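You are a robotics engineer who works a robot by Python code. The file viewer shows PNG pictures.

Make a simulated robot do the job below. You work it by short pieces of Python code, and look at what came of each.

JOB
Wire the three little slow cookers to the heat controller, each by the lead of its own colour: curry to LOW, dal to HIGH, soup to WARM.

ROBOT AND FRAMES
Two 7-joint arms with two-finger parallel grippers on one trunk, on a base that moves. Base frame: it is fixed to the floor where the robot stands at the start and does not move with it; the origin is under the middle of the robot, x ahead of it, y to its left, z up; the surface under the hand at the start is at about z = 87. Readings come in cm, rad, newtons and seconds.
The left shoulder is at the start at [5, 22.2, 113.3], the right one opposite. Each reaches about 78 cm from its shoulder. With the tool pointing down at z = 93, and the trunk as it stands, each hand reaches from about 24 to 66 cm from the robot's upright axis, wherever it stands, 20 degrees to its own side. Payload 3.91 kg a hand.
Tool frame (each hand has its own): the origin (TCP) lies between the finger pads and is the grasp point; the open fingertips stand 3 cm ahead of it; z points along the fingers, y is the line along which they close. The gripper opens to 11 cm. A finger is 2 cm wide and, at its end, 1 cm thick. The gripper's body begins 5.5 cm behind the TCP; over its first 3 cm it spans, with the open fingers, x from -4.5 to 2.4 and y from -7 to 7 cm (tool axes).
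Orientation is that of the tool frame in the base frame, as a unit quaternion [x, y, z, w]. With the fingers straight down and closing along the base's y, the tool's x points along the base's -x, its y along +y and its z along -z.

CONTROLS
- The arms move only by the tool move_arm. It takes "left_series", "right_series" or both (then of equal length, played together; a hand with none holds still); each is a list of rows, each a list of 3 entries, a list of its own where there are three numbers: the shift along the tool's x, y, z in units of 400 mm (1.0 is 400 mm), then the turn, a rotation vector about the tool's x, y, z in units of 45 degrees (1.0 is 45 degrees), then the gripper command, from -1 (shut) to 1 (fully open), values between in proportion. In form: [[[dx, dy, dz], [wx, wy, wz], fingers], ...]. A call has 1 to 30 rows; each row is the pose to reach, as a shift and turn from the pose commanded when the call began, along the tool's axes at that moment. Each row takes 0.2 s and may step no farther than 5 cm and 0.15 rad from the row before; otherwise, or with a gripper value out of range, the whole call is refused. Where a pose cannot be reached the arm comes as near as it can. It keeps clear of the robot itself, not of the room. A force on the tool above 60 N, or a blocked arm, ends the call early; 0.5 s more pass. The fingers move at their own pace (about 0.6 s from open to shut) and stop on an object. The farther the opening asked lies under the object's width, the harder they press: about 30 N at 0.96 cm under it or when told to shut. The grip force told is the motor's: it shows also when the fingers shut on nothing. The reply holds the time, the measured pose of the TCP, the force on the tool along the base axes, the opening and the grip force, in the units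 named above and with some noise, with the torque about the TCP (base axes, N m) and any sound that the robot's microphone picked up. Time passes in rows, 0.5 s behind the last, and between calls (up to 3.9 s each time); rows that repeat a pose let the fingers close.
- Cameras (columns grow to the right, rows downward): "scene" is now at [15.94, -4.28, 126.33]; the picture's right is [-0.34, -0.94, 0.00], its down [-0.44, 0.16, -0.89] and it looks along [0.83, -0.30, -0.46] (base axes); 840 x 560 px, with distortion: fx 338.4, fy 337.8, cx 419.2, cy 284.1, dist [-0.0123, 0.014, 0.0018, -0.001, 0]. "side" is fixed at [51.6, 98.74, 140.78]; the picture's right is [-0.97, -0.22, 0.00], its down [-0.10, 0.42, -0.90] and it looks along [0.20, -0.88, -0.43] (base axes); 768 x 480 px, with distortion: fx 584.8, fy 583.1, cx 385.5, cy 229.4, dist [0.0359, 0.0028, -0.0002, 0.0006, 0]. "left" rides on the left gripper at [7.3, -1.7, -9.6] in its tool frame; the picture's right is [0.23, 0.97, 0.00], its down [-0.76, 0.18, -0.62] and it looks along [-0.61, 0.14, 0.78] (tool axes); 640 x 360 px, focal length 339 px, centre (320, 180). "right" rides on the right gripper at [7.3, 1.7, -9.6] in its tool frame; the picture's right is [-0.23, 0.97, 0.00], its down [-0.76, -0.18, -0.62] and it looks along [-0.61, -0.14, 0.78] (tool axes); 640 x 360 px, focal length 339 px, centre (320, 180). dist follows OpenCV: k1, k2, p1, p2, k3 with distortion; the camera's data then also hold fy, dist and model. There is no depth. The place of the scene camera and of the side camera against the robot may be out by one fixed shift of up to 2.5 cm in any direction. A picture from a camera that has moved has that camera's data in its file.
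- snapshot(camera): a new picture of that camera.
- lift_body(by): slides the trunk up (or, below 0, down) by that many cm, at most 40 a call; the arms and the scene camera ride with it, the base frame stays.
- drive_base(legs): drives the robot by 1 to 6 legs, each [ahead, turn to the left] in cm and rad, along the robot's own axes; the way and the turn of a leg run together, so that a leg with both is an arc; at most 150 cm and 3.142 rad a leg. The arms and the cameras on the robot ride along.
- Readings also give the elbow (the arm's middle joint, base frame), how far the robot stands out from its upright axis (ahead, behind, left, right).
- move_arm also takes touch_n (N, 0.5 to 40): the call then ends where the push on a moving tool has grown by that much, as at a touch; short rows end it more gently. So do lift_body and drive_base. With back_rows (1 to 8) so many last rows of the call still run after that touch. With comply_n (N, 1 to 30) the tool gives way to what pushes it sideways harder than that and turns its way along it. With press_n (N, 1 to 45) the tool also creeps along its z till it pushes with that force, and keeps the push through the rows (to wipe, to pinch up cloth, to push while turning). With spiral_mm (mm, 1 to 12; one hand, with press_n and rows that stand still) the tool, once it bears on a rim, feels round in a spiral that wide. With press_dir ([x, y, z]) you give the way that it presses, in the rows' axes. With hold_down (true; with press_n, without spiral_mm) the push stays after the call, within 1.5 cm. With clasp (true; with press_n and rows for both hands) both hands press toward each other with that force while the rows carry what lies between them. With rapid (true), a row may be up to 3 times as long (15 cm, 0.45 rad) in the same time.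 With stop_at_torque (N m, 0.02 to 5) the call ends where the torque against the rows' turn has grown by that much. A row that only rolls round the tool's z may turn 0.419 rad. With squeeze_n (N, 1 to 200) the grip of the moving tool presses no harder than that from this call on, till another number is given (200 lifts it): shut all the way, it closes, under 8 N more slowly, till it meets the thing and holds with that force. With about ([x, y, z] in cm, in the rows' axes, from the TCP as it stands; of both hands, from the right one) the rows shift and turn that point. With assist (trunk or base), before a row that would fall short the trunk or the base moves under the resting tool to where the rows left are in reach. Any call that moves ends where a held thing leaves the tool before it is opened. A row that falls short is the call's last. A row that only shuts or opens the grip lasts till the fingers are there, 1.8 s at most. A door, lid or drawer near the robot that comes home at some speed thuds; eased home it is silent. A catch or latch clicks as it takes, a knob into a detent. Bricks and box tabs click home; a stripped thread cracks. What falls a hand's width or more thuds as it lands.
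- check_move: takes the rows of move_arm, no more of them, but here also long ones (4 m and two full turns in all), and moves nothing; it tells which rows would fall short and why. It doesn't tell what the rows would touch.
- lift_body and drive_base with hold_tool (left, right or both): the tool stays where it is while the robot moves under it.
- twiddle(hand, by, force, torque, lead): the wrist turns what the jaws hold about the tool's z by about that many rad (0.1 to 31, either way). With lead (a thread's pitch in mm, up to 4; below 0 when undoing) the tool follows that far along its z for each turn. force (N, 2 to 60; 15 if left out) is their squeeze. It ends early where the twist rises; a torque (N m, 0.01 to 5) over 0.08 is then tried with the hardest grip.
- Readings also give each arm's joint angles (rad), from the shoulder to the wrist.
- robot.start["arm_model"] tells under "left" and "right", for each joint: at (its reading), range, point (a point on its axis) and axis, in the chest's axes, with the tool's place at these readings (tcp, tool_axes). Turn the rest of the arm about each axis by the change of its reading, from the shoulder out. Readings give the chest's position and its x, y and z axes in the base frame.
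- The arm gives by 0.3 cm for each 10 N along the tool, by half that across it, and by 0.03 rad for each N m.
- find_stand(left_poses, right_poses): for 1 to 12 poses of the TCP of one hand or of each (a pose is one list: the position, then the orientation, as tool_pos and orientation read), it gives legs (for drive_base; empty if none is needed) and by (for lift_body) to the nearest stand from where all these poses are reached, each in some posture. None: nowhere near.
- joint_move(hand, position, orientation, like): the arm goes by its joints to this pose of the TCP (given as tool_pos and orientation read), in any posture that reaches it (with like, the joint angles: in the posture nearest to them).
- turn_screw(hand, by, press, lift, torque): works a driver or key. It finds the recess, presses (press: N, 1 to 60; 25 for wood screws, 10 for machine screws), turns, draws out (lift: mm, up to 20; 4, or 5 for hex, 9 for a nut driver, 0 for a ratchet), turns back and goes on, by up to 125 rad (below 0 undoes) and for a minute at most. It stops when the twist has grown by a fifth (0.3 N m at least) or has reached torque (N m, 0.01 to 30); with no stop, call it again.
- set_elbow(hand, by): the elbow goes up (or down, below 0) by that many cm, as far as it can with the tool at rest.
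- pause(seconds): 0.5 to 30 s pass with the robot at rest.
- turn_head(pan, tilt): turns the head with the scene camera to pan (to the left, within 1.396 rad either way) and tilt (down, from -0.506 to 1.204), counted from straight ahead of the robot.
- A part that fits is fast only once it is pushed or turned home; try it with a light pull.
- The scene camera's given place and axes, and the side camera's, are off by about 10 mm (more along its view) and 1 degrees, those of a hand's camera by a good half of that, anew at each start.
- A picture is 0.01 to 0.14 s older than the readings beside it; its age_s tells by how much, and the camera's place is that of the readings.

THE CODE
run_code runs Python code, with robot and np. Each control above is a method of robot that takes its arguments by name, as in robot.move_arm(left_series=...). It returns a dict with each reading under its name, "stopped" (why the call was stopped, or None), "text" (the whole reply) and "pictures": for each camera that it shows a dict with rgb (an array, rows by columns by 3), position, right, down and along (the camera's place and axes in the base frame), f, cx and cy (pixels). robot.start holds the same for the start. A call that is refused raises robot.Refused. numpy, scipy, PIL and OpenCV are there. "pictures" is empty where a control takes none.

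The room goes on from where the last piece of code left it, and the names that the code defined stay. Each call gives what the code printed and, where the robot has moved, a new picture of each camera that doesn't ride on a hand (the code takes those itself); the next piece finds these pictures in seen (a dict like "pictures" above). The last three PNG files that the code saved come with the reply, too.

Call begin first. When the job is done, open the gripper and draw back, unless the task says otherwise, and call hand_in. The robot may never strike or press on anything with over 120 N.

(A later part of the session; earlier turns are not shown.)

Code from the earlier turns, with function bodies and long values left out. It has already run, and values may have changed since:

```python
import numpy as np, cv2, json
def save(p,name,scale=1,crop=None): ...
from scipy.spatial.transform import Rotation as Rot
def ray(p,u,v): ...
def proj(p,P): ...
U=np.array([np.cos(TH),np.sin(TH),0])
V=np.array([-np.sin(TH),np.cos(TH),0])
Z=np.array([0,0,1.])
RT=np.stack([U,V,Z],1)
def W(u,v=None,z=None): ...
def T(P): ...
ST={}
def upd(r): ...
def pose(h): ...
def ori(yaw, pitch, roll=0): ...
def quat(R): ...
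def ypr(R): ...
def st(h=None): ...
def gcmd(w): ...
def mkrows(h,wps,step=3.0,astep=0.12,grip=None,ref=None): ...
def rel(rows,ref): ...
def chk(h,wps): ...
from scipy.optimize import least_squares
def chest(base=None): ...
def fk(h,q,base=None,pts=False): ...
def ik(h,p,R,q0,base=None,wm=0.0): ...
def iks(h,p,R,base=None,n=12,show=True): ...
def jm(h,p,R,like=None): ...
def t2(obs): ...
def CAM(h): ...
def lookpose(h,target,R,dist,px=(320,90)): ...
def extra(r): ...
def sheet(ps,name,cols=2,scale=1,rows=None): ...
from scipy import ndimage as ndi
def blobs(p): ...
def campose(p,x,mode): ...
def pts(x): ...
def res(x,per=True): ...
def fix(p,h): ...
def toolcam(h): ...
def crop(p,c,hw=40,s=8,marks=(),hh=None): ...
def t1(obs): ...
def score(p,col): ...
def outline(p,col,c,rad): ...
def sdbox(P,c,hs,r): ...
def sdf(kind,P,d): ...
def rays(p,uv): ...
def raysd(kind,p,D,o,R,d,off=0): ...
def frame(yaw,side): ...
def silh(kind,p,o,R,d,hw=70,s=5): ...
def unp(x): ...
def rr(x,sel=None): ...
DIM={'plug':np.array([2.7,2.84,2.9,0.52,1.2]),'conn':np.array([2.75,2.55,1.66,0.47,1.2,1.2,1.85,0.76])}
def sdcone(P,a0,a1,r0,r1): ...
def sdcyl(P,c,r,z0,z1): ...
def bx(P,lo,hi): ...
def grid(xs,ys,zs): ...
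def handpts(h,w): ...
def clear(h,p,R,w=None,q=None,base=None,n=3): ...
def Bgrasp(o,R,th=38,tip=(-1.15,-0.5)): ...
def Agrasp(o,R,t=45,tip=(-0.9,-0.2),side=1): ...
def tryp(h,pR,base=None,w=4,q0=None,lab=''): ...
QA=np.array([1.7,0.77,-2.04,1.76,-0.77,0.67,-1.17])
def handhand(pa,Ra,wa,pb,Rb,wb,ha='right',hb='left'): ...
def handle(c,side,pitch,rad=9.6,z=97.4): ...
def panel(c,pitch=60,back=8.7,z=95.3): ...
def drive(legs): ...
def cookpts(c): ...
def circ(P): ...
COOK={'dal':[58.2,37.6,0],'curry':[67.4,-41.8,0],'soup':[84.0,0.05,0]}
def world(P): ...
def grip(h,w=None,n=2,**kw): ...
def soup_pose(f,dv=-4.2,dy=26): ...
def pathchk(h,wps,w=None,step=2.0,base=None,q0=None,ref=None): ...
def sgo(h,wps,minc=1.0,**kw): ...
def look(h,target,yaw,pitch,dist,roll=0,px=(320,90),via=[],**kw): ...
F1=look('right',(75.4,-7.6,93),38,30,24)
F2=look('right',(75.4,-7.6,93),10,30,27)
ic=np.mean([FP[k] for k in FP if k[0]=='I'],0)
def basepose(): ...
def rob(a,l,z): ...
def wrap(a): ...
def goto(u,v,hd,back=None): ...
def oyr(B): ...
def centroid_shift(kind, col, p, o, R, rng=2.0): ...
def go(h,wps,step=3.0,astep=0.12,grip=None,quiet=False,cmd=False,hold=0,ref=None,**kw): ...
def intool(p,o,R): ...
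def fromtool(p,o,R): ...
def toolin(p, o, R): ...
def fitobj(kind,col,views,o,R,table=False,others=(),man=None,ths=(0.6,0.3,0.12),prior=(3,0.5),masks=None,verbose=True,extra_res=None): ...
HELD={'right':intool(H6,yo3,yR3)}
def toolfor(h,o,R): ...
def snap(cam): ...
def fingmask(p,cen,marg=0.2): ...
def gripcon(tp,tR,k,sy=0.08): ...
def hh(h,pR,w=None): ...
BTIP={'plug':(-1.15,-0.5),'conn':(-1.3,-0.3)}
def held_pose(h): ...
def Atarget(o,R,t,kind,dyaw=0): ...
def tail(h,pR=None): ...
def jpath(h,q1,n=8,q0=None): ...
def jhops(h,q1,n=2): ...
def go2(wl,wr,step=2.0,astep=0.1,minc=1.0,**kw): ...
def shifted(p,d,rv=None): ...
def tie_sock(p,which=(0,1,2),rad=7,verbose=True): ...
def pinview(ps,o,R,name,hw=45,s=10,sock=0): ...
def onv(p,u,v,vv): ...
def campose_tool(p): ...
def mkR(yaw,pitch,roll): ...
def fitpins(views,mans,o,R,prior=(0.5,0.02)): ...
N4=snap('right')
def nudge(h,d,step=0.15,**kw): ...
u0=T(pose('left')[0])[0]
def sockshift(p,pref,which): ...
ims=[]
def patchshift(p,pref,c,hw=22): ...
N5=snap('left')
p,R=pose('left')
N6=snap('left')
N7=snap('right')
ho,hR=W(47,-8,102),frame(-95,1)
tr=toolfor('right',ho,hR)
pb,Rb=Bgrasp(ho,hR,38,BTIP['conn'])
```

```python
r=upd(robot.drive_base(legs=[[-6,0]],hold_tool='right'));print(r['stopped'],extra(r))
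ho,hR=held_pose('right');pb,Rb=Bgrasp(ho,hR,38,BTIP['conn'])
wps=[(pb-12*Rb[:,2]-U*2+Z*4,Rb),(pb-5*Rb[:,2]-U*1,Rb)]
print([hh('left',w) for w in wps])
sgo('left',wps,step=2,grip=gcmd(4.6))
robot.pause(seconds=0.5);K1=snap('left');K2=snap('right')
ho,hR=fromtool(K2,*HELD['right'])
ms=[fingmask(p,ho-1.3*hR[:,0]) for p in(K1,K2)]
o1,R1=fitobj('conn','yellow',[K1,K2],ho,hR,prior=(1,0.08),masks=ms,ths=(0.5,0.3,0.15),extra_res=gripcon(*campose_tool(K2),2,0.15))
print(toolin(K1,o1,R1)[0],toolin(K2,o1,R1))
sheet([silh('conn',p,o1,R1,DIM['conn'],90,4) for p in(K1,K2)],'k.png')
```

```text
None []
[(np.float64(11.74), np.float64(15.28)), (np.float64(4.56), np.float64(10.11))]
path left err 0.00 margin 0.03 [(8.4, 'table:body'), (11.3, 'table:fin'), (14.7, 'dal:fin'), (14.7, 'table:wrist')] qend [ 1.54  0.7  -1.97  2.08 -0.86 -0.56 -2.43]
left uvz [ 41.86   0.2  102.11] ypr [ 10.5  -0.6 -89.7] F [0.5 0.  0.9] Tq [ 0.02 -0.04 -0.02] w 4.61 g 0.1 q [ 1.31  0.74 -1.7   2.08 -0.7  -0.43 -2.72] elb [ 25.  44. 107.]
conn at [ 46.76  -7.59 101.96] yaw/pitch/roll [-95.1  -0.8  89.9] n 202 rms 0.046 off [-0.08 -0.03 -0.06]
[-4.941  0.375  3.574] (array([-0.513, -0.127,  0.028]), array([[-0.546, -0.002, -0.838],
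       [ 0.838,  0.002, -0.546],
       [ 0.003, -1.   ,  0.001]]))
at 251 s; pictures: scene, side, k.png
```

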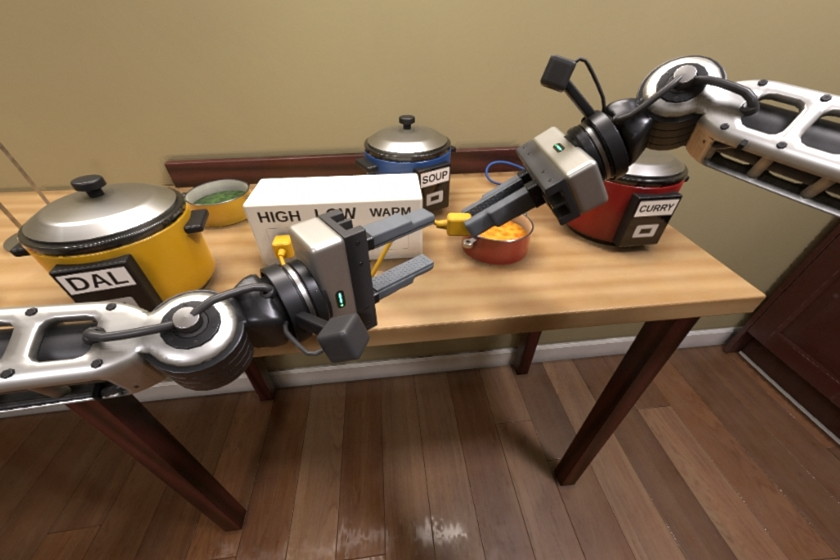

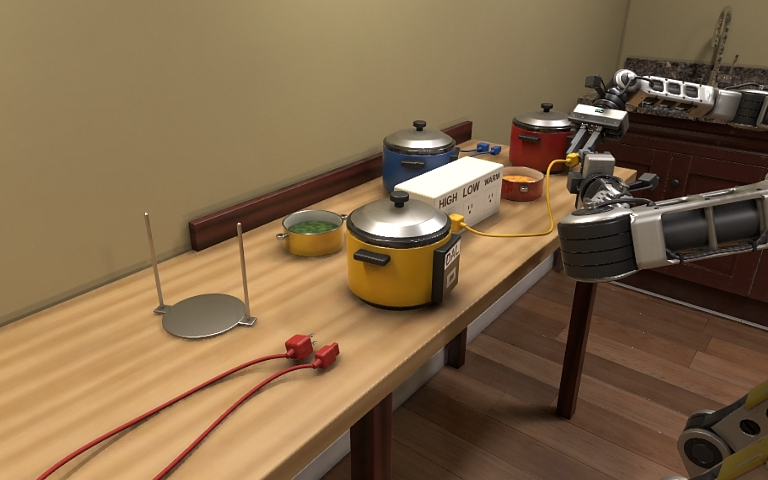

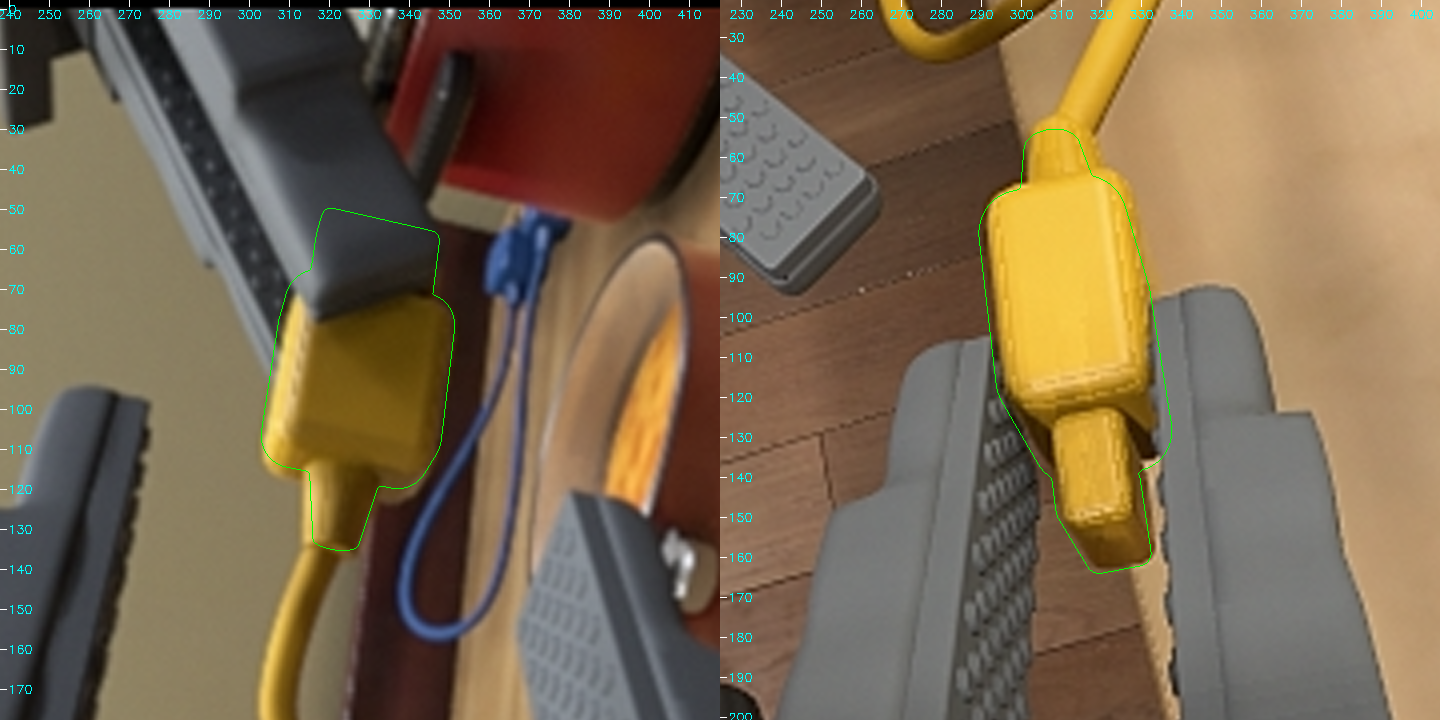

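```python
def handover_finish(kind,col,o1,R1,K1,K2,th=38,tip=None,wopen=4.2):
    tip=tip or BTIP[kind];wA=ST['right_width']
    pb,Rb=Bgrasp(o1,R1,th,tip);gap=handhand(*campose_tool(K2),wA,pb,Rb,DIM[kind][1]);print('gap',gap);assert gap[0]>0.3
    r=go('left',[(pb-2*Rb[:,2],Rb)],ref=campose_tool(K1),grip=gcmd(wopen),step=0.7,touch_n=3);assert not r['stopped']
    robot.pause(seconds=0.5);K3=snap('left');K4=snap('right')
    ms=[fingmask(p,o1-1.3*R1[:,0]) for p in(K3,K4)]
    o2,R2=fitobj(kind,col,[K3,K4],o1,R1,prior=(0.5,0.05),masks=ms,ths=(0.3,0.15),extra_res=gripcon(*campose_tool(K4),2,0.15))
    assert np.linalg.norm(o2-o1)<0.5
    pb,Rb=Bgrasp(o2,R2,th,tip)
    r=go('left',[(pb,Rb)],ref=campose_tool(K3),step=0.5,touch_n=3);assert not r['stopped']
    grip('left',None,3);st()
    assert abs(ST['left_width']-DIM[kind][1])<0.3
    grip('right',wA+1.5,3)
    p,R=pose('right');go('right',[(p-4.5*R[:,2],R)],step=1,grip=gcmd(wA+1.5));grip('right',7,2)
    robot.pause(seconds=0.5);K9=snap('left');K10=snap('right')
    ms=[fingmask(p,o2-1.3*R2[:,0]) for p in(K9,K10)]
    o3,R3=fitobj(kind,col,[K9,K10],o2,R2,prior=(1,0.05),masks=ms,ths=(0.3,0.15),extra_res=gripcon(*campose_tool(K9),1,0.15))
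    print(toolin(K9,o3,R3));HELD.pop('right',None);HELD['left']=intool(K9,o3,R3)
    sheet([silh(kind,p,o3,R3,DIM[kind],64,7) for p in(K9,K10)],'k.png')
    return K9,K10,o3,R3
DIM['conn']=np.array([2.68,2.5,1.54,0.44,1.17,1.18,1.8,0.72])
K9,K10,o3,R3=handover_finish('conn','yellow',o1,R1,K1,K2,tip=(-1.2,-0.35))
```

```text
gap (np.float64(0.38), np.float64(7.26))
left uvz [ 44.47  -2.13 101.73] ypr [-11.7  -0.8 -89.3] F [ 0.2 -0.6 -0.1] Tq [-0.03 -0.    0.02] w 4.18 g 0.0 q [ 1.3   0.64 -1.67  1.95 -0.72 -0.4  -2.69] elb [ 26.  41. 107.]
conn at [ 46.78  -7.51 101.89] yaw/pitch/roll [-95.3  -0.3  89.9] n 220 rms 0.050 off [-0.03  0.02 -0.08]
left uvz [ 45.41  -3.89 101.54] ypr [ -0.4  -1.3 -89.2] F [-0.  -0.4 -0.3] Tq [-0.01 -0.02  0.01] w 4.18 g 0.0 q [ 1.3   0.57 -1.66  1.88 -0.72 -0.38 -2.68] elb [ 27.  39. 106.]
left uvz [ 45.42  -3.86 101.53] ypr [-10.   -0.6 -89.5] F [-0.5 -0.   0.2] Tq [0.03 0.03 0.01] w 2.29 g 30.4 q [ 1.31  0.57 -1.67  1.88 -0.71 -0.39 -2.69] elb [ 27.  39. 107.]
right uvz [ 46.53  -9.66 103.43] ypr [85.  33.9  0.2] F [-0.6  0.5 -0.7] Tq [-0.1   0.02  0.  ] w 1.59 g 30.6 q [ 1.34  0.86 -1.22  1.56 -0.96  1.1  -0.97] elb [ 21. -41. 110.]
base uv [-3.3  3.4] hd -1.1 chest z 113.61 out [55.5, 29.3, 42.6, 50.6] t 255.5
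right uvz [ 46.17 -13.38 105.88] ypr [85.2 34.   0. ] F [-0.7  0.6 -0.5] Tq [ 0.01 -0.    0.  ] w 3.1 g 0.0 q [ 1.37  0.93 -1.18  1.54 -0.91  1.2  -1.  ] elb [ 20. -42. 110.]
conn at [ 46.76  -7.55 101.77] yaw/pitch/roll [-96.8  -0.4  89.9] n 193 rms 0.055 off [0.16 0.06 0.05]
(array([-1.279, -0.063, -0.17 ]), array([[ 0.633,  0.001,  0.774],
       [ 0.   , -1.   ,  0.001],
       [ 0.774, -0.001, -0.633]]))
at 259 s; pictures: scene, side, k.png
```

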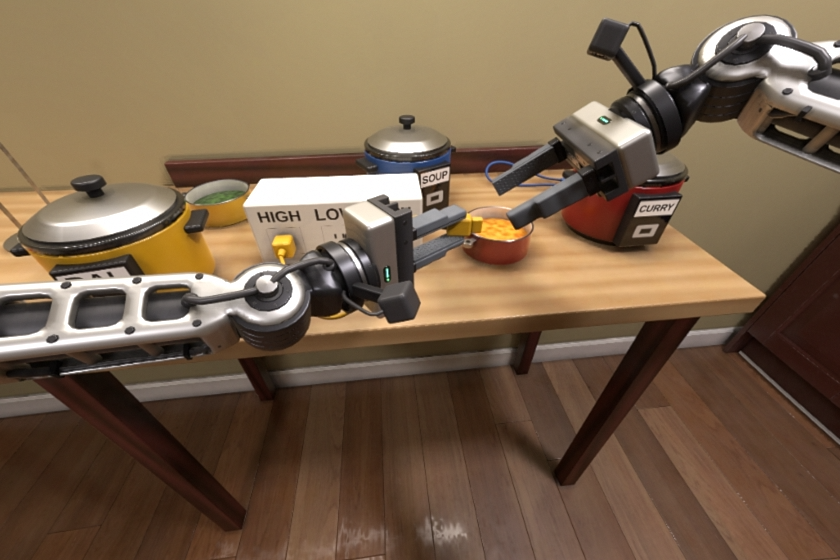

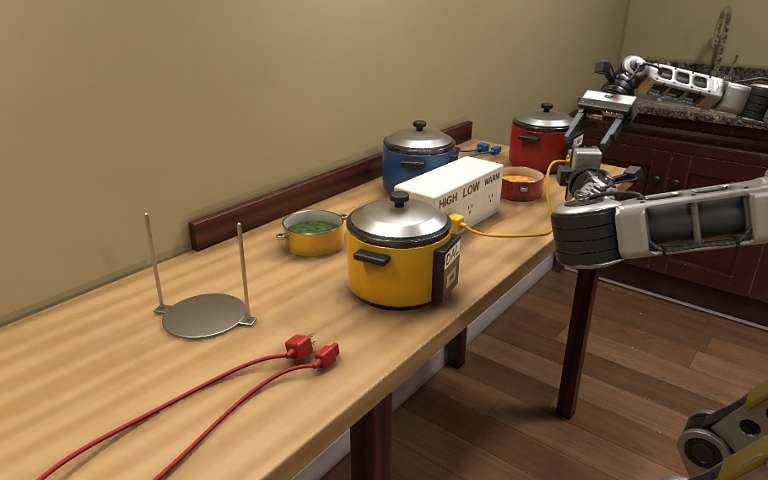

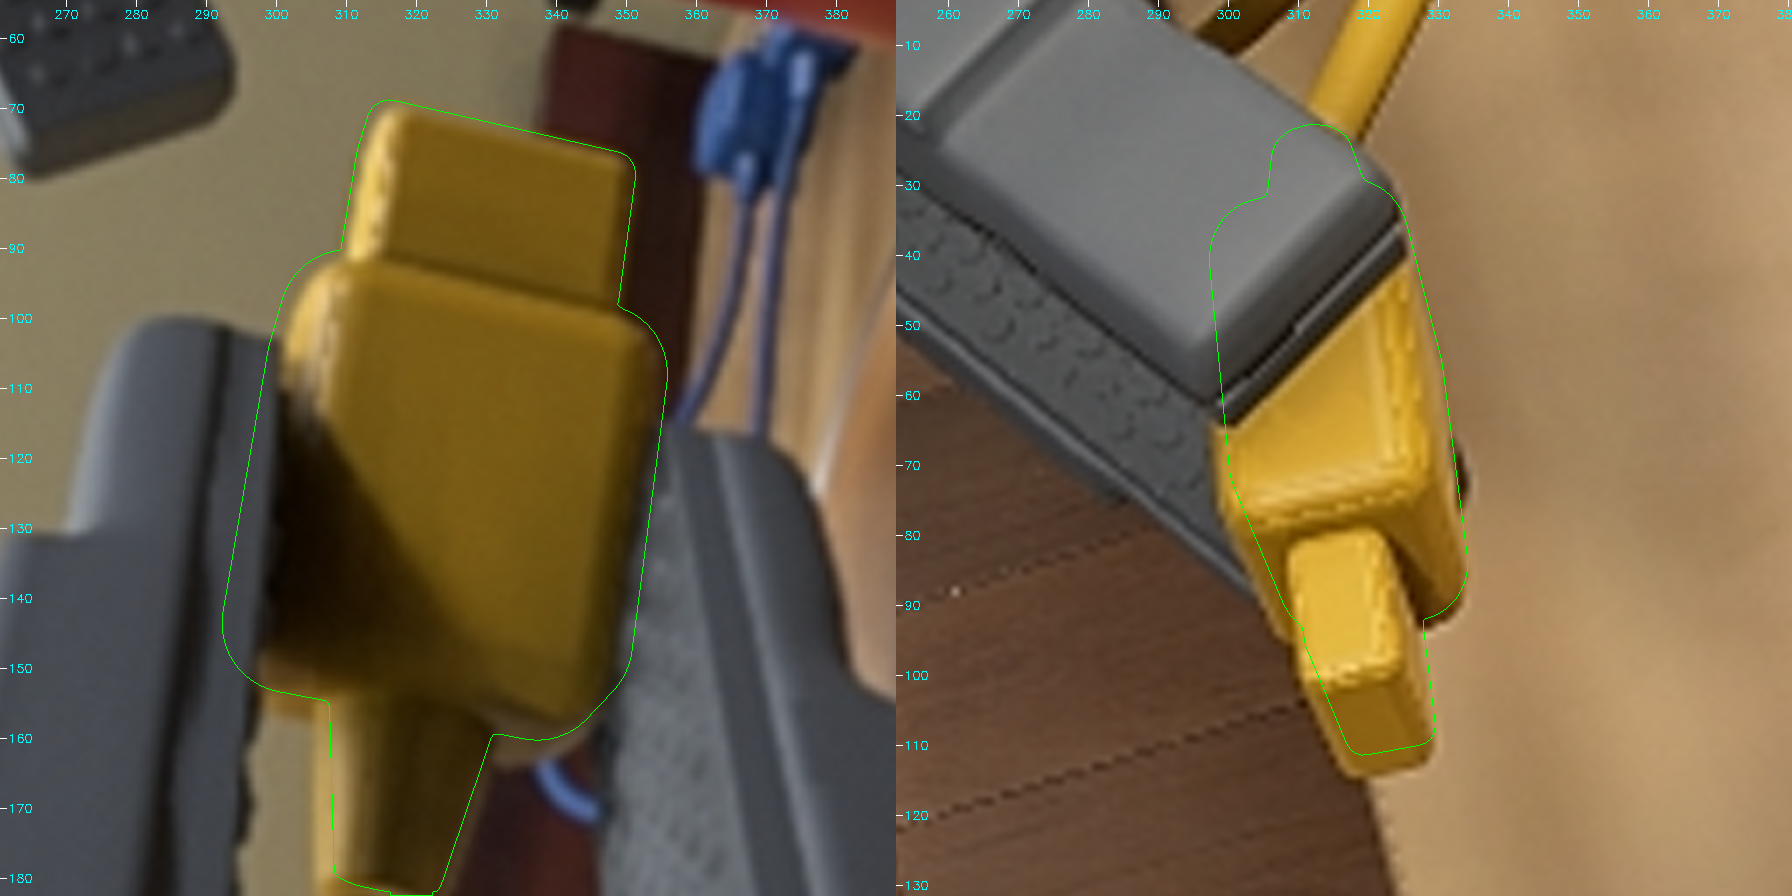

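```python
DIM['conn']=np.array([2.68,2.38,1.58,0.44,1.17,1.18,1.76,0.74])
ms=[fingmask(p,o3-1.3*R3[:,0]) for p in(K9,K10)]
o3,R3=fitobj('conn','yellow',[K9,K10],o3,R3,prior=(1,0.05),masks=ms,ths=(0.3,0.2),extra_res=gripcon(*campose_tool(K9),1,0.15))
print(toolin(K9,o3,R3));HELD['left']=intool(K9,o3,R3)
sgo('right',[(W(43,-20,110),ori(70,35))])
tl=toolfor('left',W(50,14,104),frame(-10,0))
q1=tryp('left',tl,q0=np.array([1.6,0.9,-1.6,1.9,0.7,-1.1,-1.9]))
jpath('left',q1,5)
do=W(48.9,37.6,91.7)
for b in[(-3.3,3.4,-1,113.5),(-3.3,3.4,20,113.5),(-3,8,25,113.5),(0,8,30,113.5)]:
    print(b)
    for d in(0,5): tryp('left',toolfor('left',do-d*U,frame(0,0)),b,2.3)
    tryp('right',handle(COOK['dal'],-1,50),b,5.2,q0=QA)
    tryp('right',lookpose('right',do-1*U,ori(75,12),24,(350,70)),b,5.2,q0=QA)
```

```text
conn at [ 46.82  -7.58 101.71] yaw/pitch/roll [-96.6  -0.3  89.9] n 225 rms 0.076 off [ 0.2  -0.    0.04]
(array([-1.301, -0.004, -0.11 ]), array([[ 0.63 ,  0.002,  0.777],
       [-0.   , -1.   ,  0.002],
       [ 0.777, -0.002, -0.63 ]]))
path right err 0.00 margin 0.75 [(14.6, 'rbowl:fin'), (15.6, 'rbowl:body'), (15.7, 'ctrl:fin'), (16.4, 'curry:body')] qend [ 1.42  1.22 -1.15  1.77 -0.94  1.12 -0.76]
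right uvz [ 42.96 -20.04 110.03] ypr [69.9 34.6  0.2] F [-0.2 -0.9 -0.9] Tq [ 0.01  0.02 -0.05] w 7.0 g 0.0 q [ 1.41  1.22 -1.13  1.77 -0.94  1.12 -0.76] elb [ 13. -47. 112.]
 left [ 46.4  14.6 105.8] [-9.9 39.  -0.1] q [ 1.72  0.81 -1.58  2.16  0.86 -1.3  -1.83] err 0.00 m 0.36 elb [ 24.  45. 117.] [(12.9, 'dal:fin'), (13.0, 'ctrl:fin'), (15.4, 'dal:body')]
[ 45.  -4. 102.] [-20.2  -0.4 -89.5] [(7.5, 'table:body')] (np.float64(11.66), np.float64(15.02)) 
[ 49.   0. 106.] [-44.1   0.9 -61.4] [(10.3, 'table:body')] (np.float64(16.13), np.float64(16.1)) 
[ 51.   6. 107.] [-35.7   9.1 -35.7] [(10.5, 'ctrl:fin')] (np.float64(18.31), np.float64(18.31)) 
[ 50.  10. 107.] [-24.6  22.6 -14.3] [(10.5, 'ctrl:fin')] (np.float64(20.82), np.float64(20.82)) 
[ 46.  15. 106.] [-9.9 39.  -0.1] [(13.2, 'ctrl:fin')] (np.float64(24.07), np.float64(24.07)) 
(-3.3, 3.4, -1, 113.5)
 left [45.3 37.6 93.5] [ 0.1 39.  -0.1] q [ 1.05  1.44 -1.31  2.13  0.59 -0.81 -2.04] err 0.00 m 0.38 elb [  8.  55. 111.] [(0.7, 'dal:fin'), (3.7, 'table:fin'), (6.5, 'dal:body')]
 left [40.3 37.6 93.5] [ 0.1 39.  -0.1] q [ 0.84  1.59 -1.18  2.3   0.49 -0.79 -1.92] err 0.00 m 0.21 elb [  4.  55. 113.] [(5.0, 'table:fin'), (5.7, 'dal:fin'), (11.0, 'dal:cam')]
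 right [58.2 26.1 99.7] [90. 50. -0.] q [ 1.57 -0.38 -1.57  0.32 -1.    1.05 -1.01] err 6.22 m 0.02 elb [ 28.  -6. 114.] [(-0.0, 'dal:fin'), (2.1, 'ctrl:fin'), (2.9, 'ctrl:body')]
 right [43.  26.2 95.7] [75. 12. -0.] q [ 1.34  0.04 -1.75  1.37 -0.54 -0.05 -1.21] err 0.00 m 0.44 elb [ 30. -19. 106.] [(5.3, 'table:body'), (5.9, 'dal:fin'), (7.0, 'table:fin')]
(-3.3, 3.4, 20, 113.5)
 left [45.3 37.6 93.5] [ 0.1 39.  -0.1] q [ 1.4   0.84 -1.62  1.81  0.71 -0.78 -2.16] err 0.00 m 0.70 elb [  6.  53. 110.] [(0.7, 'dal:fin'), (3.7, 'table:fin'), (6.5, 'dal:body')]
 left [40.3 37.6 93.5] [ 0.1 39.  -0.1] q [ 1.33  0.98 -1.57  2.01  0.64 -0.84 -2.12] err 0.00 m 0.50 elb [  2.  54. 109.] [(5.0, 'table:fin'), (5.7, 'dal:fin'), (11.0, 'dal:cam')]
 right [58.2 26.1 99.7] [90. 50. -0.] q [ 1.55  0.08 -1.44  0.55 -1.18  1.12 -0.86] err 0.00 m 0.48 elb [ 37.  -6. 113.] [(-0.0, 'dal:fin'), (2.1, 'ctrl:fin'), (2.9, 'ctrl:body')]
 right [43.  26.2 95.7] [75. 12. -0.] q [ 1.28  0.54 -1.68  1.77 -0.22 -0.3  -1.59] err 0.00 m 0.75 elb [ 38. -20. 106.] [(5.3, 'table:body'), (5.9, 'dal:fin'), (7.0, 'table:fin')]
(-3, 8, 25, 113.5)
 left [45.3 37.6 93.5] [ 0.1 39.  -0.1] q [ 1.4   0.63 -1.62  1.78  0.65 -0.87 -2.08] err 0.00 m 0.73 elb [  8.  55. 109.] [(0.7, 'dal:fin'), (3.7, 'table:fin'), (6.5, 'dal:body')]
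 left [40.3 37.6 93.5] [ 0.1 39.  -0.1] q [ 1.35  0.76 -1.59  2.    0.58 -0.94 -2.03] err 0.00 m 0.52 elb [  4.  57. 108.] [(5.0, 'table:fin'), (5.7, 'dal:fin'), (11.0, 'dal:cam')]
 right [58.2 26.1 99.7] [90. 50. -0.] q [ 1.52  0.47 -1.44  1.03 -1.25  1.07 -0.68] err 0.00 m 0.87 elb [ 41.  -9. 112.] [(-0.0, 'dal:fin'), (2.1, 'ctrl:fin'), (2.9, 'ctrl:body')]
 right [43.  26.2 95.7] [75. 12. -0.] q [ 1.21  0.82 -1.62  1.97 -0.26 -0.31 -1.6 ] err 0.00 m 0.54 elb [ 38. -20. 106.] [(5.3, 'table:body'), (5.9, 'dal:fin'), (7.0, 'table:fin')]
(0, 8, 30, 113.5)
 left [45.3 37.6 93.5] [ 0.1 39.  -0.1] q [ 1.41  0.58 -1.64  1.83  0.65 -0.87 -2.08] err 0.00 m 0.69 elb [  8.  55. 109.] [(0.7, 'dal:fin'), (3.7, 'table:fin'), (6.5, 'dal:body')]
 left [40.3 37.6 93.5] [ 0.1 39.  -0.1] q [ 1.36  0.71 -1.61  2.04  0.58 -0.94 -2.04] err 0.00 m 0.48 elb [  4.  57. 108.] [(5.0, 'table:fin'), (5.7, 'dal:fin'), (11.0, 'dal:cam')]
 right [58.2 26.1 99.7] [90. 50. -0.] q [ 1.5   0.69 -1.43  1.34 -1.34  1.02 -0.48] err 0.00 m 0.99 elb [ 45. -12. 112.] [(-0.0, 'dal:fin'), (2.1, 'ctrl:fin'), (2.9, 'ctrl:body')]
 right [43.  26.2 95.7] [75. 12. -0.] q [ 1.1   0.94 -1.55  2.14 -0.26 -0.44 -1.66] err 0.00 m 0.37 elb [ 42. -20. 105.] [(5.3, 'table:body'), (5.9, 'dal:fin'), (7.0, 'table:fin')]
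at 260 s; pictures: scene, side
```

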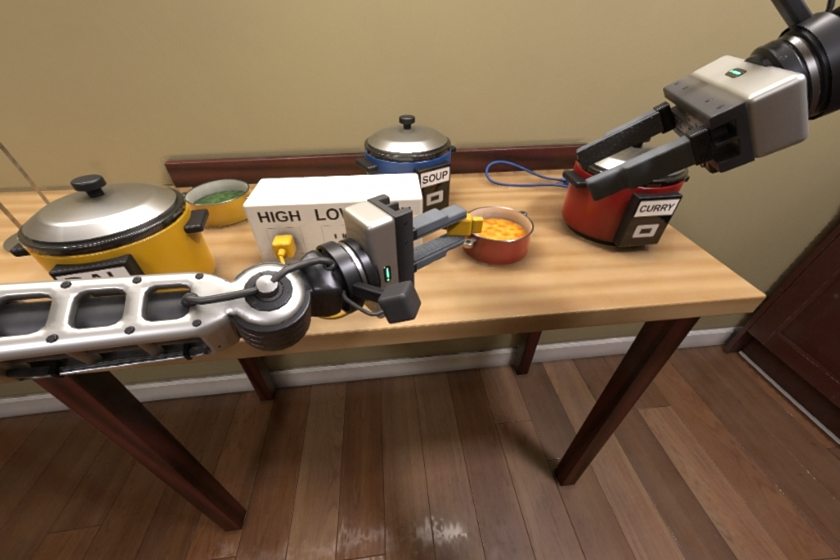

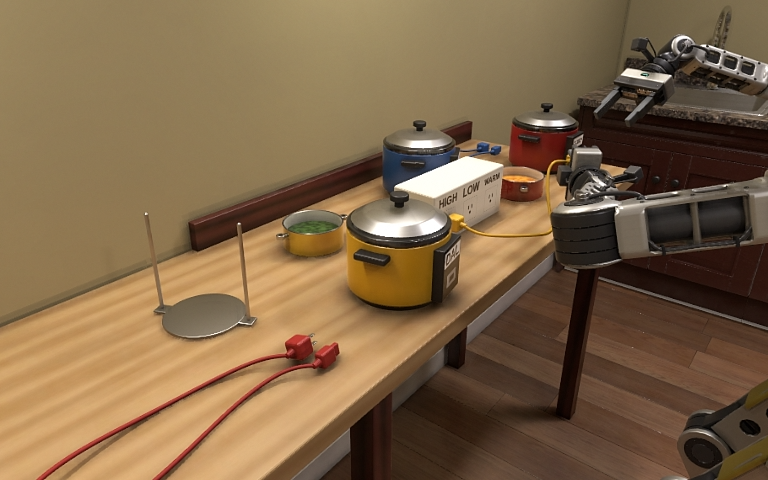

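```python
jhops('left',q1,2)
sgo('left',[toolfor('left',W(44,30,103),frame(0,0))],step=1.5)
r=upd(robot.drive_base(legs=[[0,np.radians(29)],[5,0]],hold_tool='left'));print(r['stopped'],extra(r));st()
upd(robot.turn_head(pan=0,tilt=0.7))
O1=snap('left');save(O1,'o.png',2,(0,0,640,260))
```

```text
>> None []
left uvz [ 51.24   5.51 107.07] ypr [-36.    9.1 -35.8] F [-0.1  0.7 -1.2] Tq [-0.   -0.02  0.01] w 2.29 g 30.0 q [ 1.52  0.69 -1.62  2.01  0.09 -0.84 -2.26] elb [ 26.  42. 112.]
>> None []
left uvz [ 46.42  14.6  105.57] ypr [-9.7 39.  -0.2] F [ 0.5 -1.2 -0.5] Tq [ 0.   -0.08 -0.05] w 2.29 g 30.1 q [ 1.66  0.8  -1.54  2.15  0.83 -1.32 -1.84] elb [ 25.  45. 116.]
path left err 0.00 margin 0.09 [(8.1, 'dal:fin'), (13.6, 'ctrl:fin'), (14.2, 'dal:body'), (15.3, 'table:fin')] qend [ 1.42  1.38 -1.3   2.43  0.85 -1.26 -1.99]
left uvz [ 40.52  29.99 104.77] ypr [-0.2 39.   0.3] F [ 1.2 -0.2  0.4] Tq [-0.03 -0.01  0.03] w 2.29 g 29.9 q [ 1.62  1.39 -1.51  2.42  0.86 -1.22 -1.96] elb [ 10.  54. 114.]
None []
left uvz [ 40.56  29.97 104.73] ypr [-0.3 39.   0.2] F [-0.1  1.1  0.1] Tq [-0.02 -0.02  0.01] w 2.28 g 29.9 q [ 1.65  0.67 -1.55  2.18  0.86 -1.17 -1.95] elb [  9.  54. 116.]
right uvz [ 53.04   7.11 110.13] ypr [98.3 34.8 -0.1] F [-0.6  0.1  0.2] Tq [ 0.   -0.01  0.02] w 7.0 g 0.1 q [ 1.41  1.22 -1.14  1.77 -0.94  1.12 -0.76] elb [ 39. -31. 113.]
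base uv [1.1 5.6] hd 27.3 chest z 113.73 out [52.0, 29.3, 44.9, 56.1] t 273.7
at 275 s; pictures: scene, side, o.png
```

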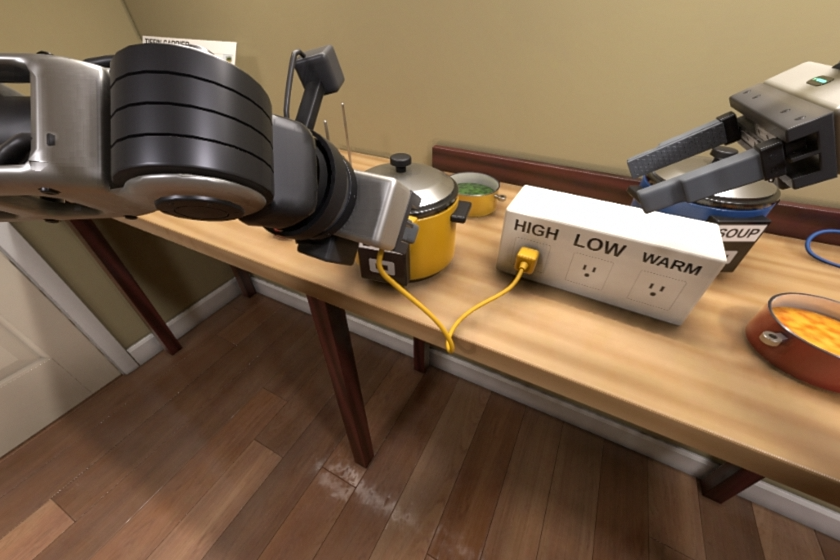

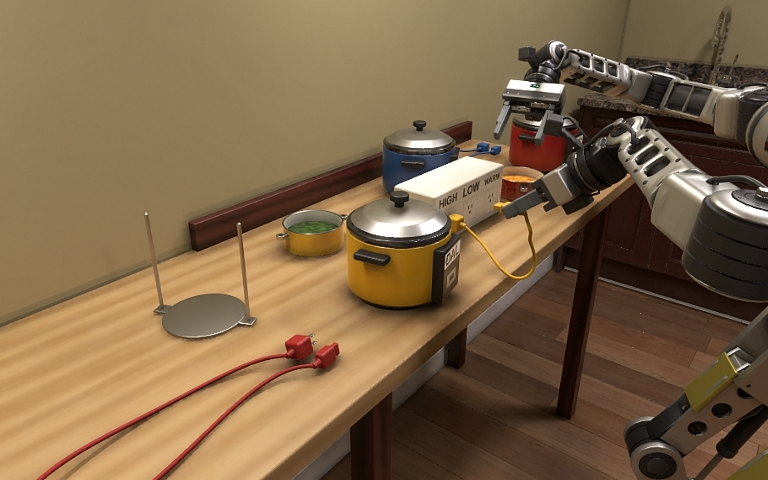

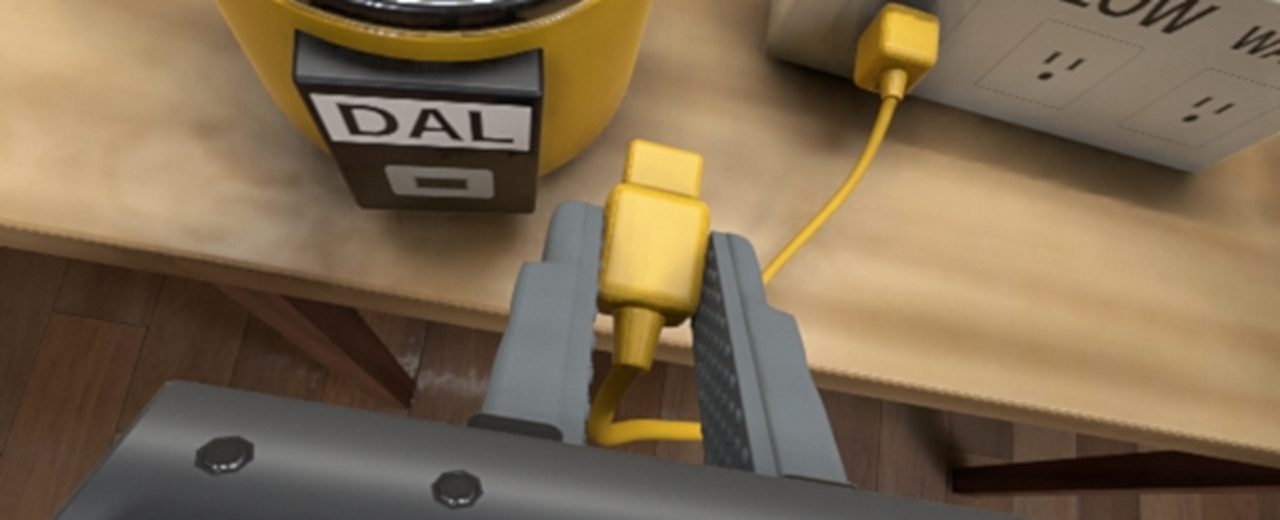

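```python
PD=np.array([3.25,2.85,5.5,0.965,0.45,1.95,1.3])
def pedges(d):
    out=[]
    def rect(y,z0,z1,sg,ny,nz,m):
        for t in np.linspace(-y+m,y-m,ny): out.append((t,z1,0,1,sg));out.append((t,z0,0,-1,sg))
        for t in np.linspace(z0+m,z1-m,nz): out.append((y,t,1,0,sg));out.append((-y,t,-1,0,sg))
    rect(d[0],d[1],d[2],-1,14,6,0.25);rect(d[3],-d[4],d[4],1,6,3,0.2);rect(d[5],-d[6],d[6],-1,8,5,0.45)
    return np.array(out)
def edge_obs(p,o,R,rad,mask=None):
    E=pedges(PD);P=o+np.c_[np.zeros(len(E)),E[:,:2]]@R.T
    Tn=np.c_[np.zeros(len(E)),E[:,3],-E[:,2]]@R.T;N=np.c_[np.zeros(len(E)),E[:,2:4]]@R.T
    a=proj(p,P);t=proj(p,P+0.1*Tn)-a;n=np.stack([t[:,1],-t[:,0]],1);n/=np.linalg.norm(n,axis=1,keepdims=True)
    n*=np.sign(((proj(p,P+0.1*N)-a)*n).sum(1))[:,None]
    f=p['rgb'].astype(np.float32);g=cv2.GaussianBlur(f.min(2),(0,0),0.6);sat=(f.max(2)-f.min(2))/(f.max(2)+20)
    s=np.arange(-rad,rad+.01,0.25);X=a[:,None]+n[:,None]*s[None,:,None];obs=[]
    prof=ndi.map_coordinates(g,[X[...,1],X[...,0]],order=3,mode='nearest');gr=np.gradient(prof,axis=1)*4*E[:,4:5]
    for i in range(len(E)):
        if not(2<a[i,0]<637 and 2<a[i,1]<230): continue
        w=gr[i]*np.exp(-0.5*(s/rad)**2);j=w.argmax()
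        if gr[i,j]<9 or j in(0,len(s)-1): continue
        k=slice(max(0,j-4),j+5);ww=np.clip(gr[i,k]-0.5*gr[i,j],0,None);x=a[i]+n[i]*(ww@s[k])/ww.sum()
        q=np.clip(np.round(x-n[i]*1.5*-E[i,4]).astype(int),0,[639,359])
        if sat[q[1],q[0]]>0.5: continue
        obs.append((i,x,n[i]))
    if mask is not None and obs:
        ok=mask(np.array([o_[1] for o_ in obs]));obs=[o_ for o_,k in zip(obs,ok) if k]
    return obs
def fitpanel(views,o,yaw,rads=(6,3,2),dims=False,zprior=(91.7,0.3),yprior=30,masks=None,offs=0.1):
    global PD
    offv=np.zeros((len(views),3));y0=yaw
    for rad in rads:
        R=frame(yaw,0);ob=[edge_obs(shifted(p,offv[i]),o,R,rad,masks[i] if masks else None) for i,p in enumerate(views)]
        def f(x):
            B=frame(yaw+x[3],0);E=pedges(PD+(x[4:11] if dims else 0));r=[]
            for i,(p,b) in enumerate(zip(views,ob)):
                ids=[k[0] for k in b];P=o+x[:3]+np.c_[np.zeros(len(ids)),E[ids,:2]]@B.T
                e=proj(shifted(p,x[8+3*i:11+3*i] if i else 0),P)-np.array([k[1] for k in b]);e=(e*np.array([k[2] for k in b])).sum(1)
                c=rad/5;r.append(np.sign(e)*c*np.sqrt(np.log1p((e/c)**2))/0.5)
            return np.concatenate(r+[[(o[2]+x[2]-zprior[0])/zprior[1],(yaw+x[3]-y0)/yprior],x[4:11]/0.1,x[11:]/offs])
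        x0=np.zeros(8+3*len(views));x0[11:]=offv[1:].ravel();s=least_squares(f,x0);x=s.x
        o=o+x[:3];yaw+=x[3];offv[1:]=x[11:].reshape(-1,3)
        if dims: PD=PD+x[4:11]
    n=sum(len(b) for b in ob);print('panel',T(o).round(2),'yaw %.1f'%yaw,'n',[len(b) for b in ob],'px %.2f'%(0.5*s.fun[:n].std()),'off',(offv[1:]@RT).round(2))
    return o,yaw,[shifted(p,offv[i]) for i,p in enumerate(views)]
def panelview(p,o,yaw,hw=70,s=5,extra=()):
    E=pedges(PD);P=o+np.c_[np.zeros(len(E)),E[:,:2]]@frame(yaw,0).T
    c=proj(p,o+Z*1.5);im=crop(p,c,hw,s,extra);x0,y0=int(round(c[0]))-hw,int(round(c[1]))-hw
    for q in (proj(p,P)-[x0,y0])*s+(s-1)/2: cv2.circle(im,(int(round(q[0])),int(round(q[1]))),1,(255,0,255),-1)
    return im
so_,sy_,_=fitpanel([F1,F2],W(ic),27,rads=(3,2,2),dims=True);print(PD)
a,d=ray(O1,220.5,91.7);do=a+d*(91.7-a[2])/d[2];print(T(do))
do,dy,_=fitpanel([O1],do,6)
sheet([panelview(F1,so_,sy_),panelview(O1,do,dy)],'o.png')
```

```text
panel [74.78 -7.81 91.75] yaw 27.2 n [84, 84] px 0.13 off [[-0.09 -0.04 -0.09]]
[3.256 2.841 5.518 0.935 0.45  1.933 1.194]
[48.634 36.724 91.7  ]
panel [48.54 36.68 92.02] yaw 10.6 n [84] px 0.20 off []
at 275 s; pictures: o.png
```

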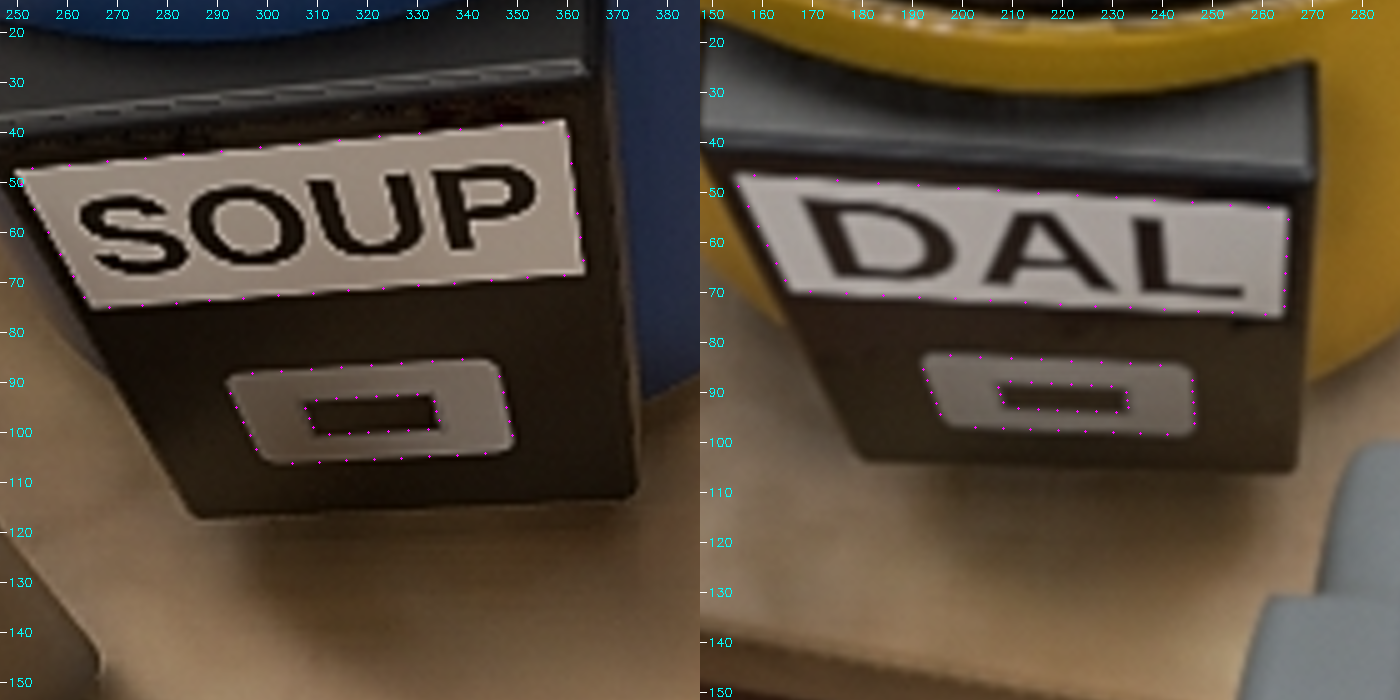

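```python
def setcook(n,o,yaw): c=T(o+9.3*frame(yaw,0)[:,0]);COOK[n]=[c[0],c[1],yaw]
setcook('dal',do,dy);DAL0=list(COOK['dal']);print(DAL0)
do[2]=91.8;dR=frame(dy,0)
tl=toolfor('left',do-4*dR[:,0],dR)
sgo('left',[(tl[0]+Z*4-U*1,tl[1]),tl],step=1.5)
for yaw,pit,d in[(75,15,26),(85,15,26),(80,20,27)]:
    tr=lookpose('right',do-1*dR[:,0],ori(yaw,pit),d,(350,70))
    tryp('right',tr,w=7,q0=np.array(ST['right_joint angles']));print(hh('right',tr),handhand(*tr,7,*toolfor('left',do,dR),2.3))
tr=lookpose('right',do-1*dR[:,0],ori(80,17),27,(350,70))
sgo('right',[(tr[0]+Z*6-V*4,tr[1]),tr],step=2)
robot.pause(seconds=0.5);O2=snap('left');O3=snap('right')
sheet([O2,O3],'o.png',1,2,260)
```

```text
[np.float64(57.68527040545531), np.float64(38.39273236053003), np.float64(10.61076254816872)]
path left err 0.00 margin 0.32 [(4.4, 'table:fin'), (4.7, 'dal:fin'), (10.1, 'dal:cam'), (10.5, 'dal:body')] qend [ 1.29  0.71 -1.55  2.1   0.46 -1.19 -1.85]
left uvz [41.11 35.07 93.56] ypr [10.6 39.  -0.3] F [ 0.4 -0.   0.7] Tq [-0.04 -0.01  0.03] w 2.28 g 29.7 q [ 1.41  0.7  -1.69  2.09  0.47 -1.14 -1.77] elb [  8.  54. 110.]
 right [42.3 23.7 97.6] [75. 15.  0.] q [ 0.26  0.36 -0.46  2.19 -2.48  0.89 -0.1 ] err 0.00 m 0.32 elb [ 28. -16.  87.] [(7.6, 'table:body'), (7.7, 'dal:fin'), (8.8, 'table:fin')]
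(np.float64(0.02), np.float64(-0.12)) (np.float64(0.29), np.float64(-0.1))
 right [44.6 23.  97.6] [85. 15.  0.] q [ 0.58  0.74 -0.77  2.05 -2.03  0.56 -0.15] err 0.00 m 0.46 elb [ 37. -23.  95.] [(5.4, 'table:fore'), (5.4, 'table:upper'), (6.8, 'dal:fin')]
(np.float64(1.69), np.float64(1.61)) (np.float64(1.58), np.float64(1.45))
 right [43.4 23.1 99.4] [80. 20. -0.] q [ 0.68  0.74 -0.82  2.16 -2.31  0.73  0.23] err 0.00 m 0.35 elb [ 38. -22.  97.] [(5.5, 'table:fore'), (5.5, 'table:upper'), (7.7, 'dal:fin')]
(np.float64(0.8), np.float64(0.64)) (np.float64(1.08), np.float64(0.82))
path right err 0.00 margin 0.22 [(5.5, 'table:fore'), (5.5, 'table:upper'), (8.0, 'dal:fin'), (8.9, 'table:body')] qend [ 0.41  0.55 -0.54  2.16 -2.27  0.84 -0.06]
right uvz [43.2  22.69 98.53] ypr [79.9 17.1 -0.2] F [-0.5 -0.4  0.4] Tq [ 0.02 -0.01  0.03] w 7.0 g 0.1 q [ 0.94  0.9  -1.23  2.16 -2.57  0.44  0.63] elb [ 41. -24. 103.]
at 280 s; pictures: scene, side, o.png
```

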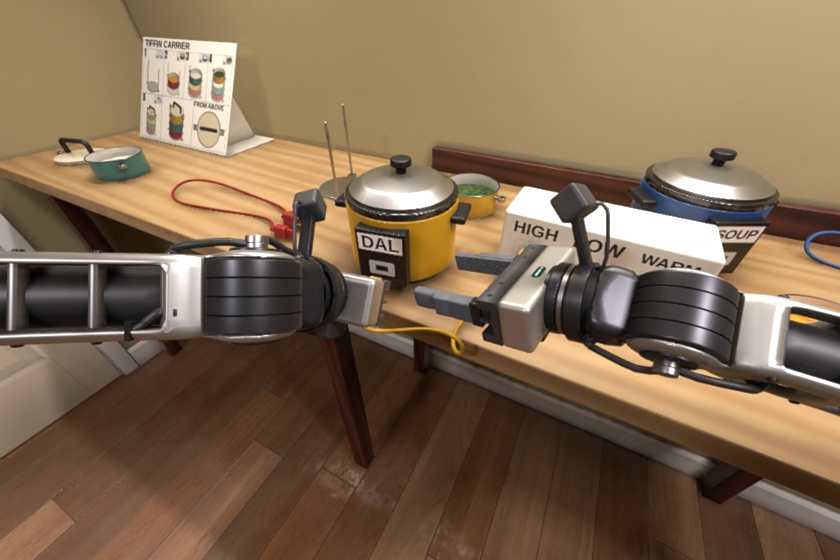

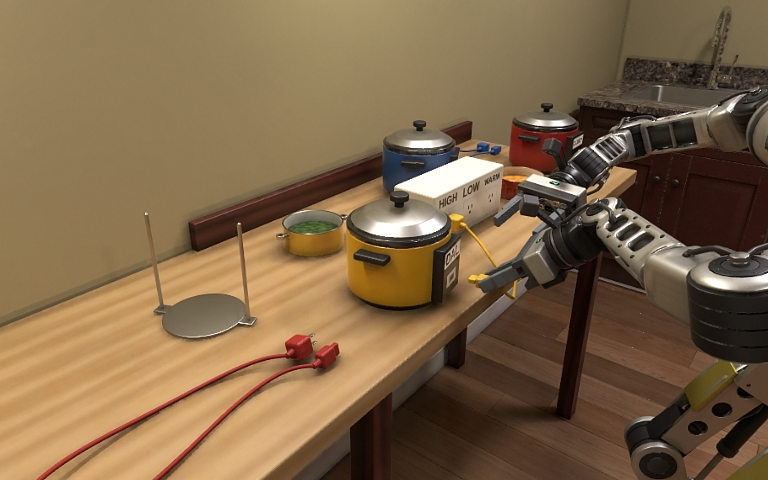

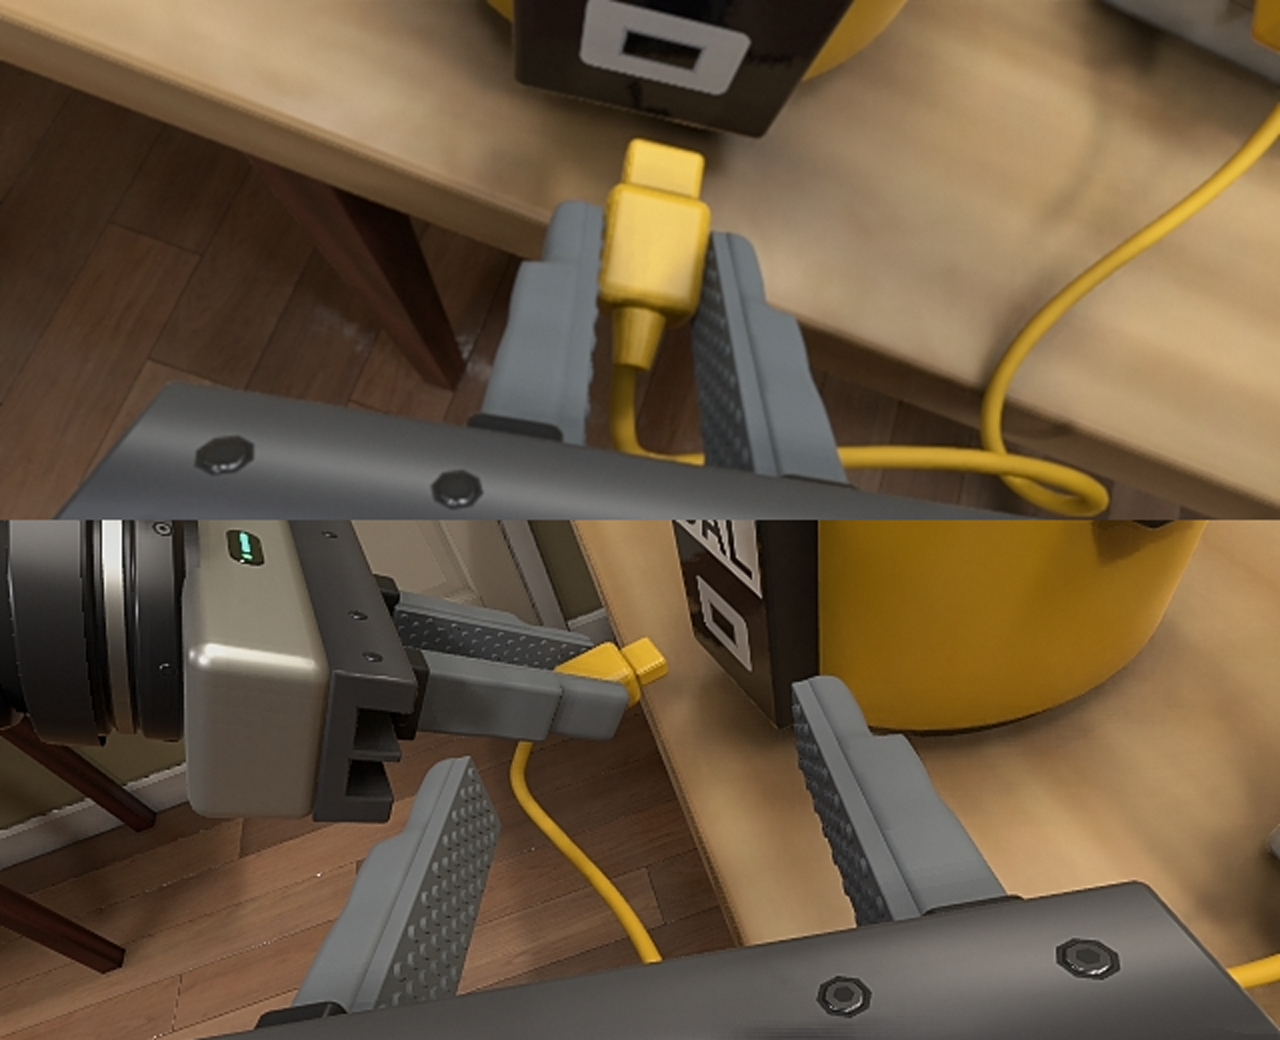

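```python
p,R=pose('right');go('right',[(p-V*1.5,R)],quiet=True)
robot.pause(seconds=0.5);O2=snap('left');O3=snap('right')
def align_conn(pl,pr,do,dy,col,name='o.png',refit=True,rads=(6,3,2)):
    o,R=fromtool(pl,*HELD['left'])
    mk=[lambda ol,p=p: (raysd('conn',p,rays(p,ol),o,R,DIM['conn'])>0.25)&fingmask(p,do)(ol) for p in(pl,pr)]
    d1,y1,(pl,pr)=fitpanel([pl,pr],do,dy,rads=rads,masks=mk,yprior=0.7,offs=0.4,zprior=(do[2],0.2))
    if refit:
        ms=[fingmask(p,o-1.3*R[:,0]) for p in(pl,pr)]
        o,R=fitobj('conn',col,[pl,pr],o,R,prior=(0.3,0.03),masks=ms,ths=(0.3,0.15),extra_res=gripcon(*campose_tool(pl),1,0.1))
        HELD['left']=intool(pl,o,R);print('in hand',toolin(pl,o,R)[0])
    B=frame(y1,0);print('nose tip in inlet frame',(B.T@(o+R[:,0]*1.18-d1)).round(2),'angles',Rot.from_matrix(B.T@R).as_euler('ZYX',degrees=True).round(1))
    ims=[]
    for p in(pl,pr):
        hw,s=48,9;im=silh('conn',p,o+R[:,0]*0,R,DIM['conn'],hw*2,s//2+1)
        c=proj(p,o-R[:,0]*1.0);x0,y0=int(round(c[0]))-2*hw,int(round(c[1]))-2*hw;k=s//2+1
        E=pedges(PD);P=d1+np.c_[np.zeros(len(E)),E[:,:2]]@B.T
        for q in (proj(p,P)-[x0,y0])*k+(k-1)/2: cv2.circle(im,(int(round(q[0])),int(round(q[1]))),1,(255,0,255),-1)
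        ims.append(im[:640])
    sheet(ims,name)
    return d1,y1,pl,pr
do,dy,O2t,O3t=align_conn(O2,O3,do,dy,'yellow')
```

```text
panel [48.42 37.   91.67] yaw 10.8 n [42, 57] px 0.24 off [[-0.2   0.05 -0.1 ]]
conn at [44.41 35.85 92.14] yaw/pitch/roll [10.5 -2.2  0.4] n 199 rms 0.067 off [0.02 0.05 0.07]
in hand [-1.1   -0.101 -0.354]
nose tip in inlet frame [-2.98 -0.38  0.51] angles [-0.3 -2.2  0.4]
at 281 s; pictures: scene, side, o.png
```

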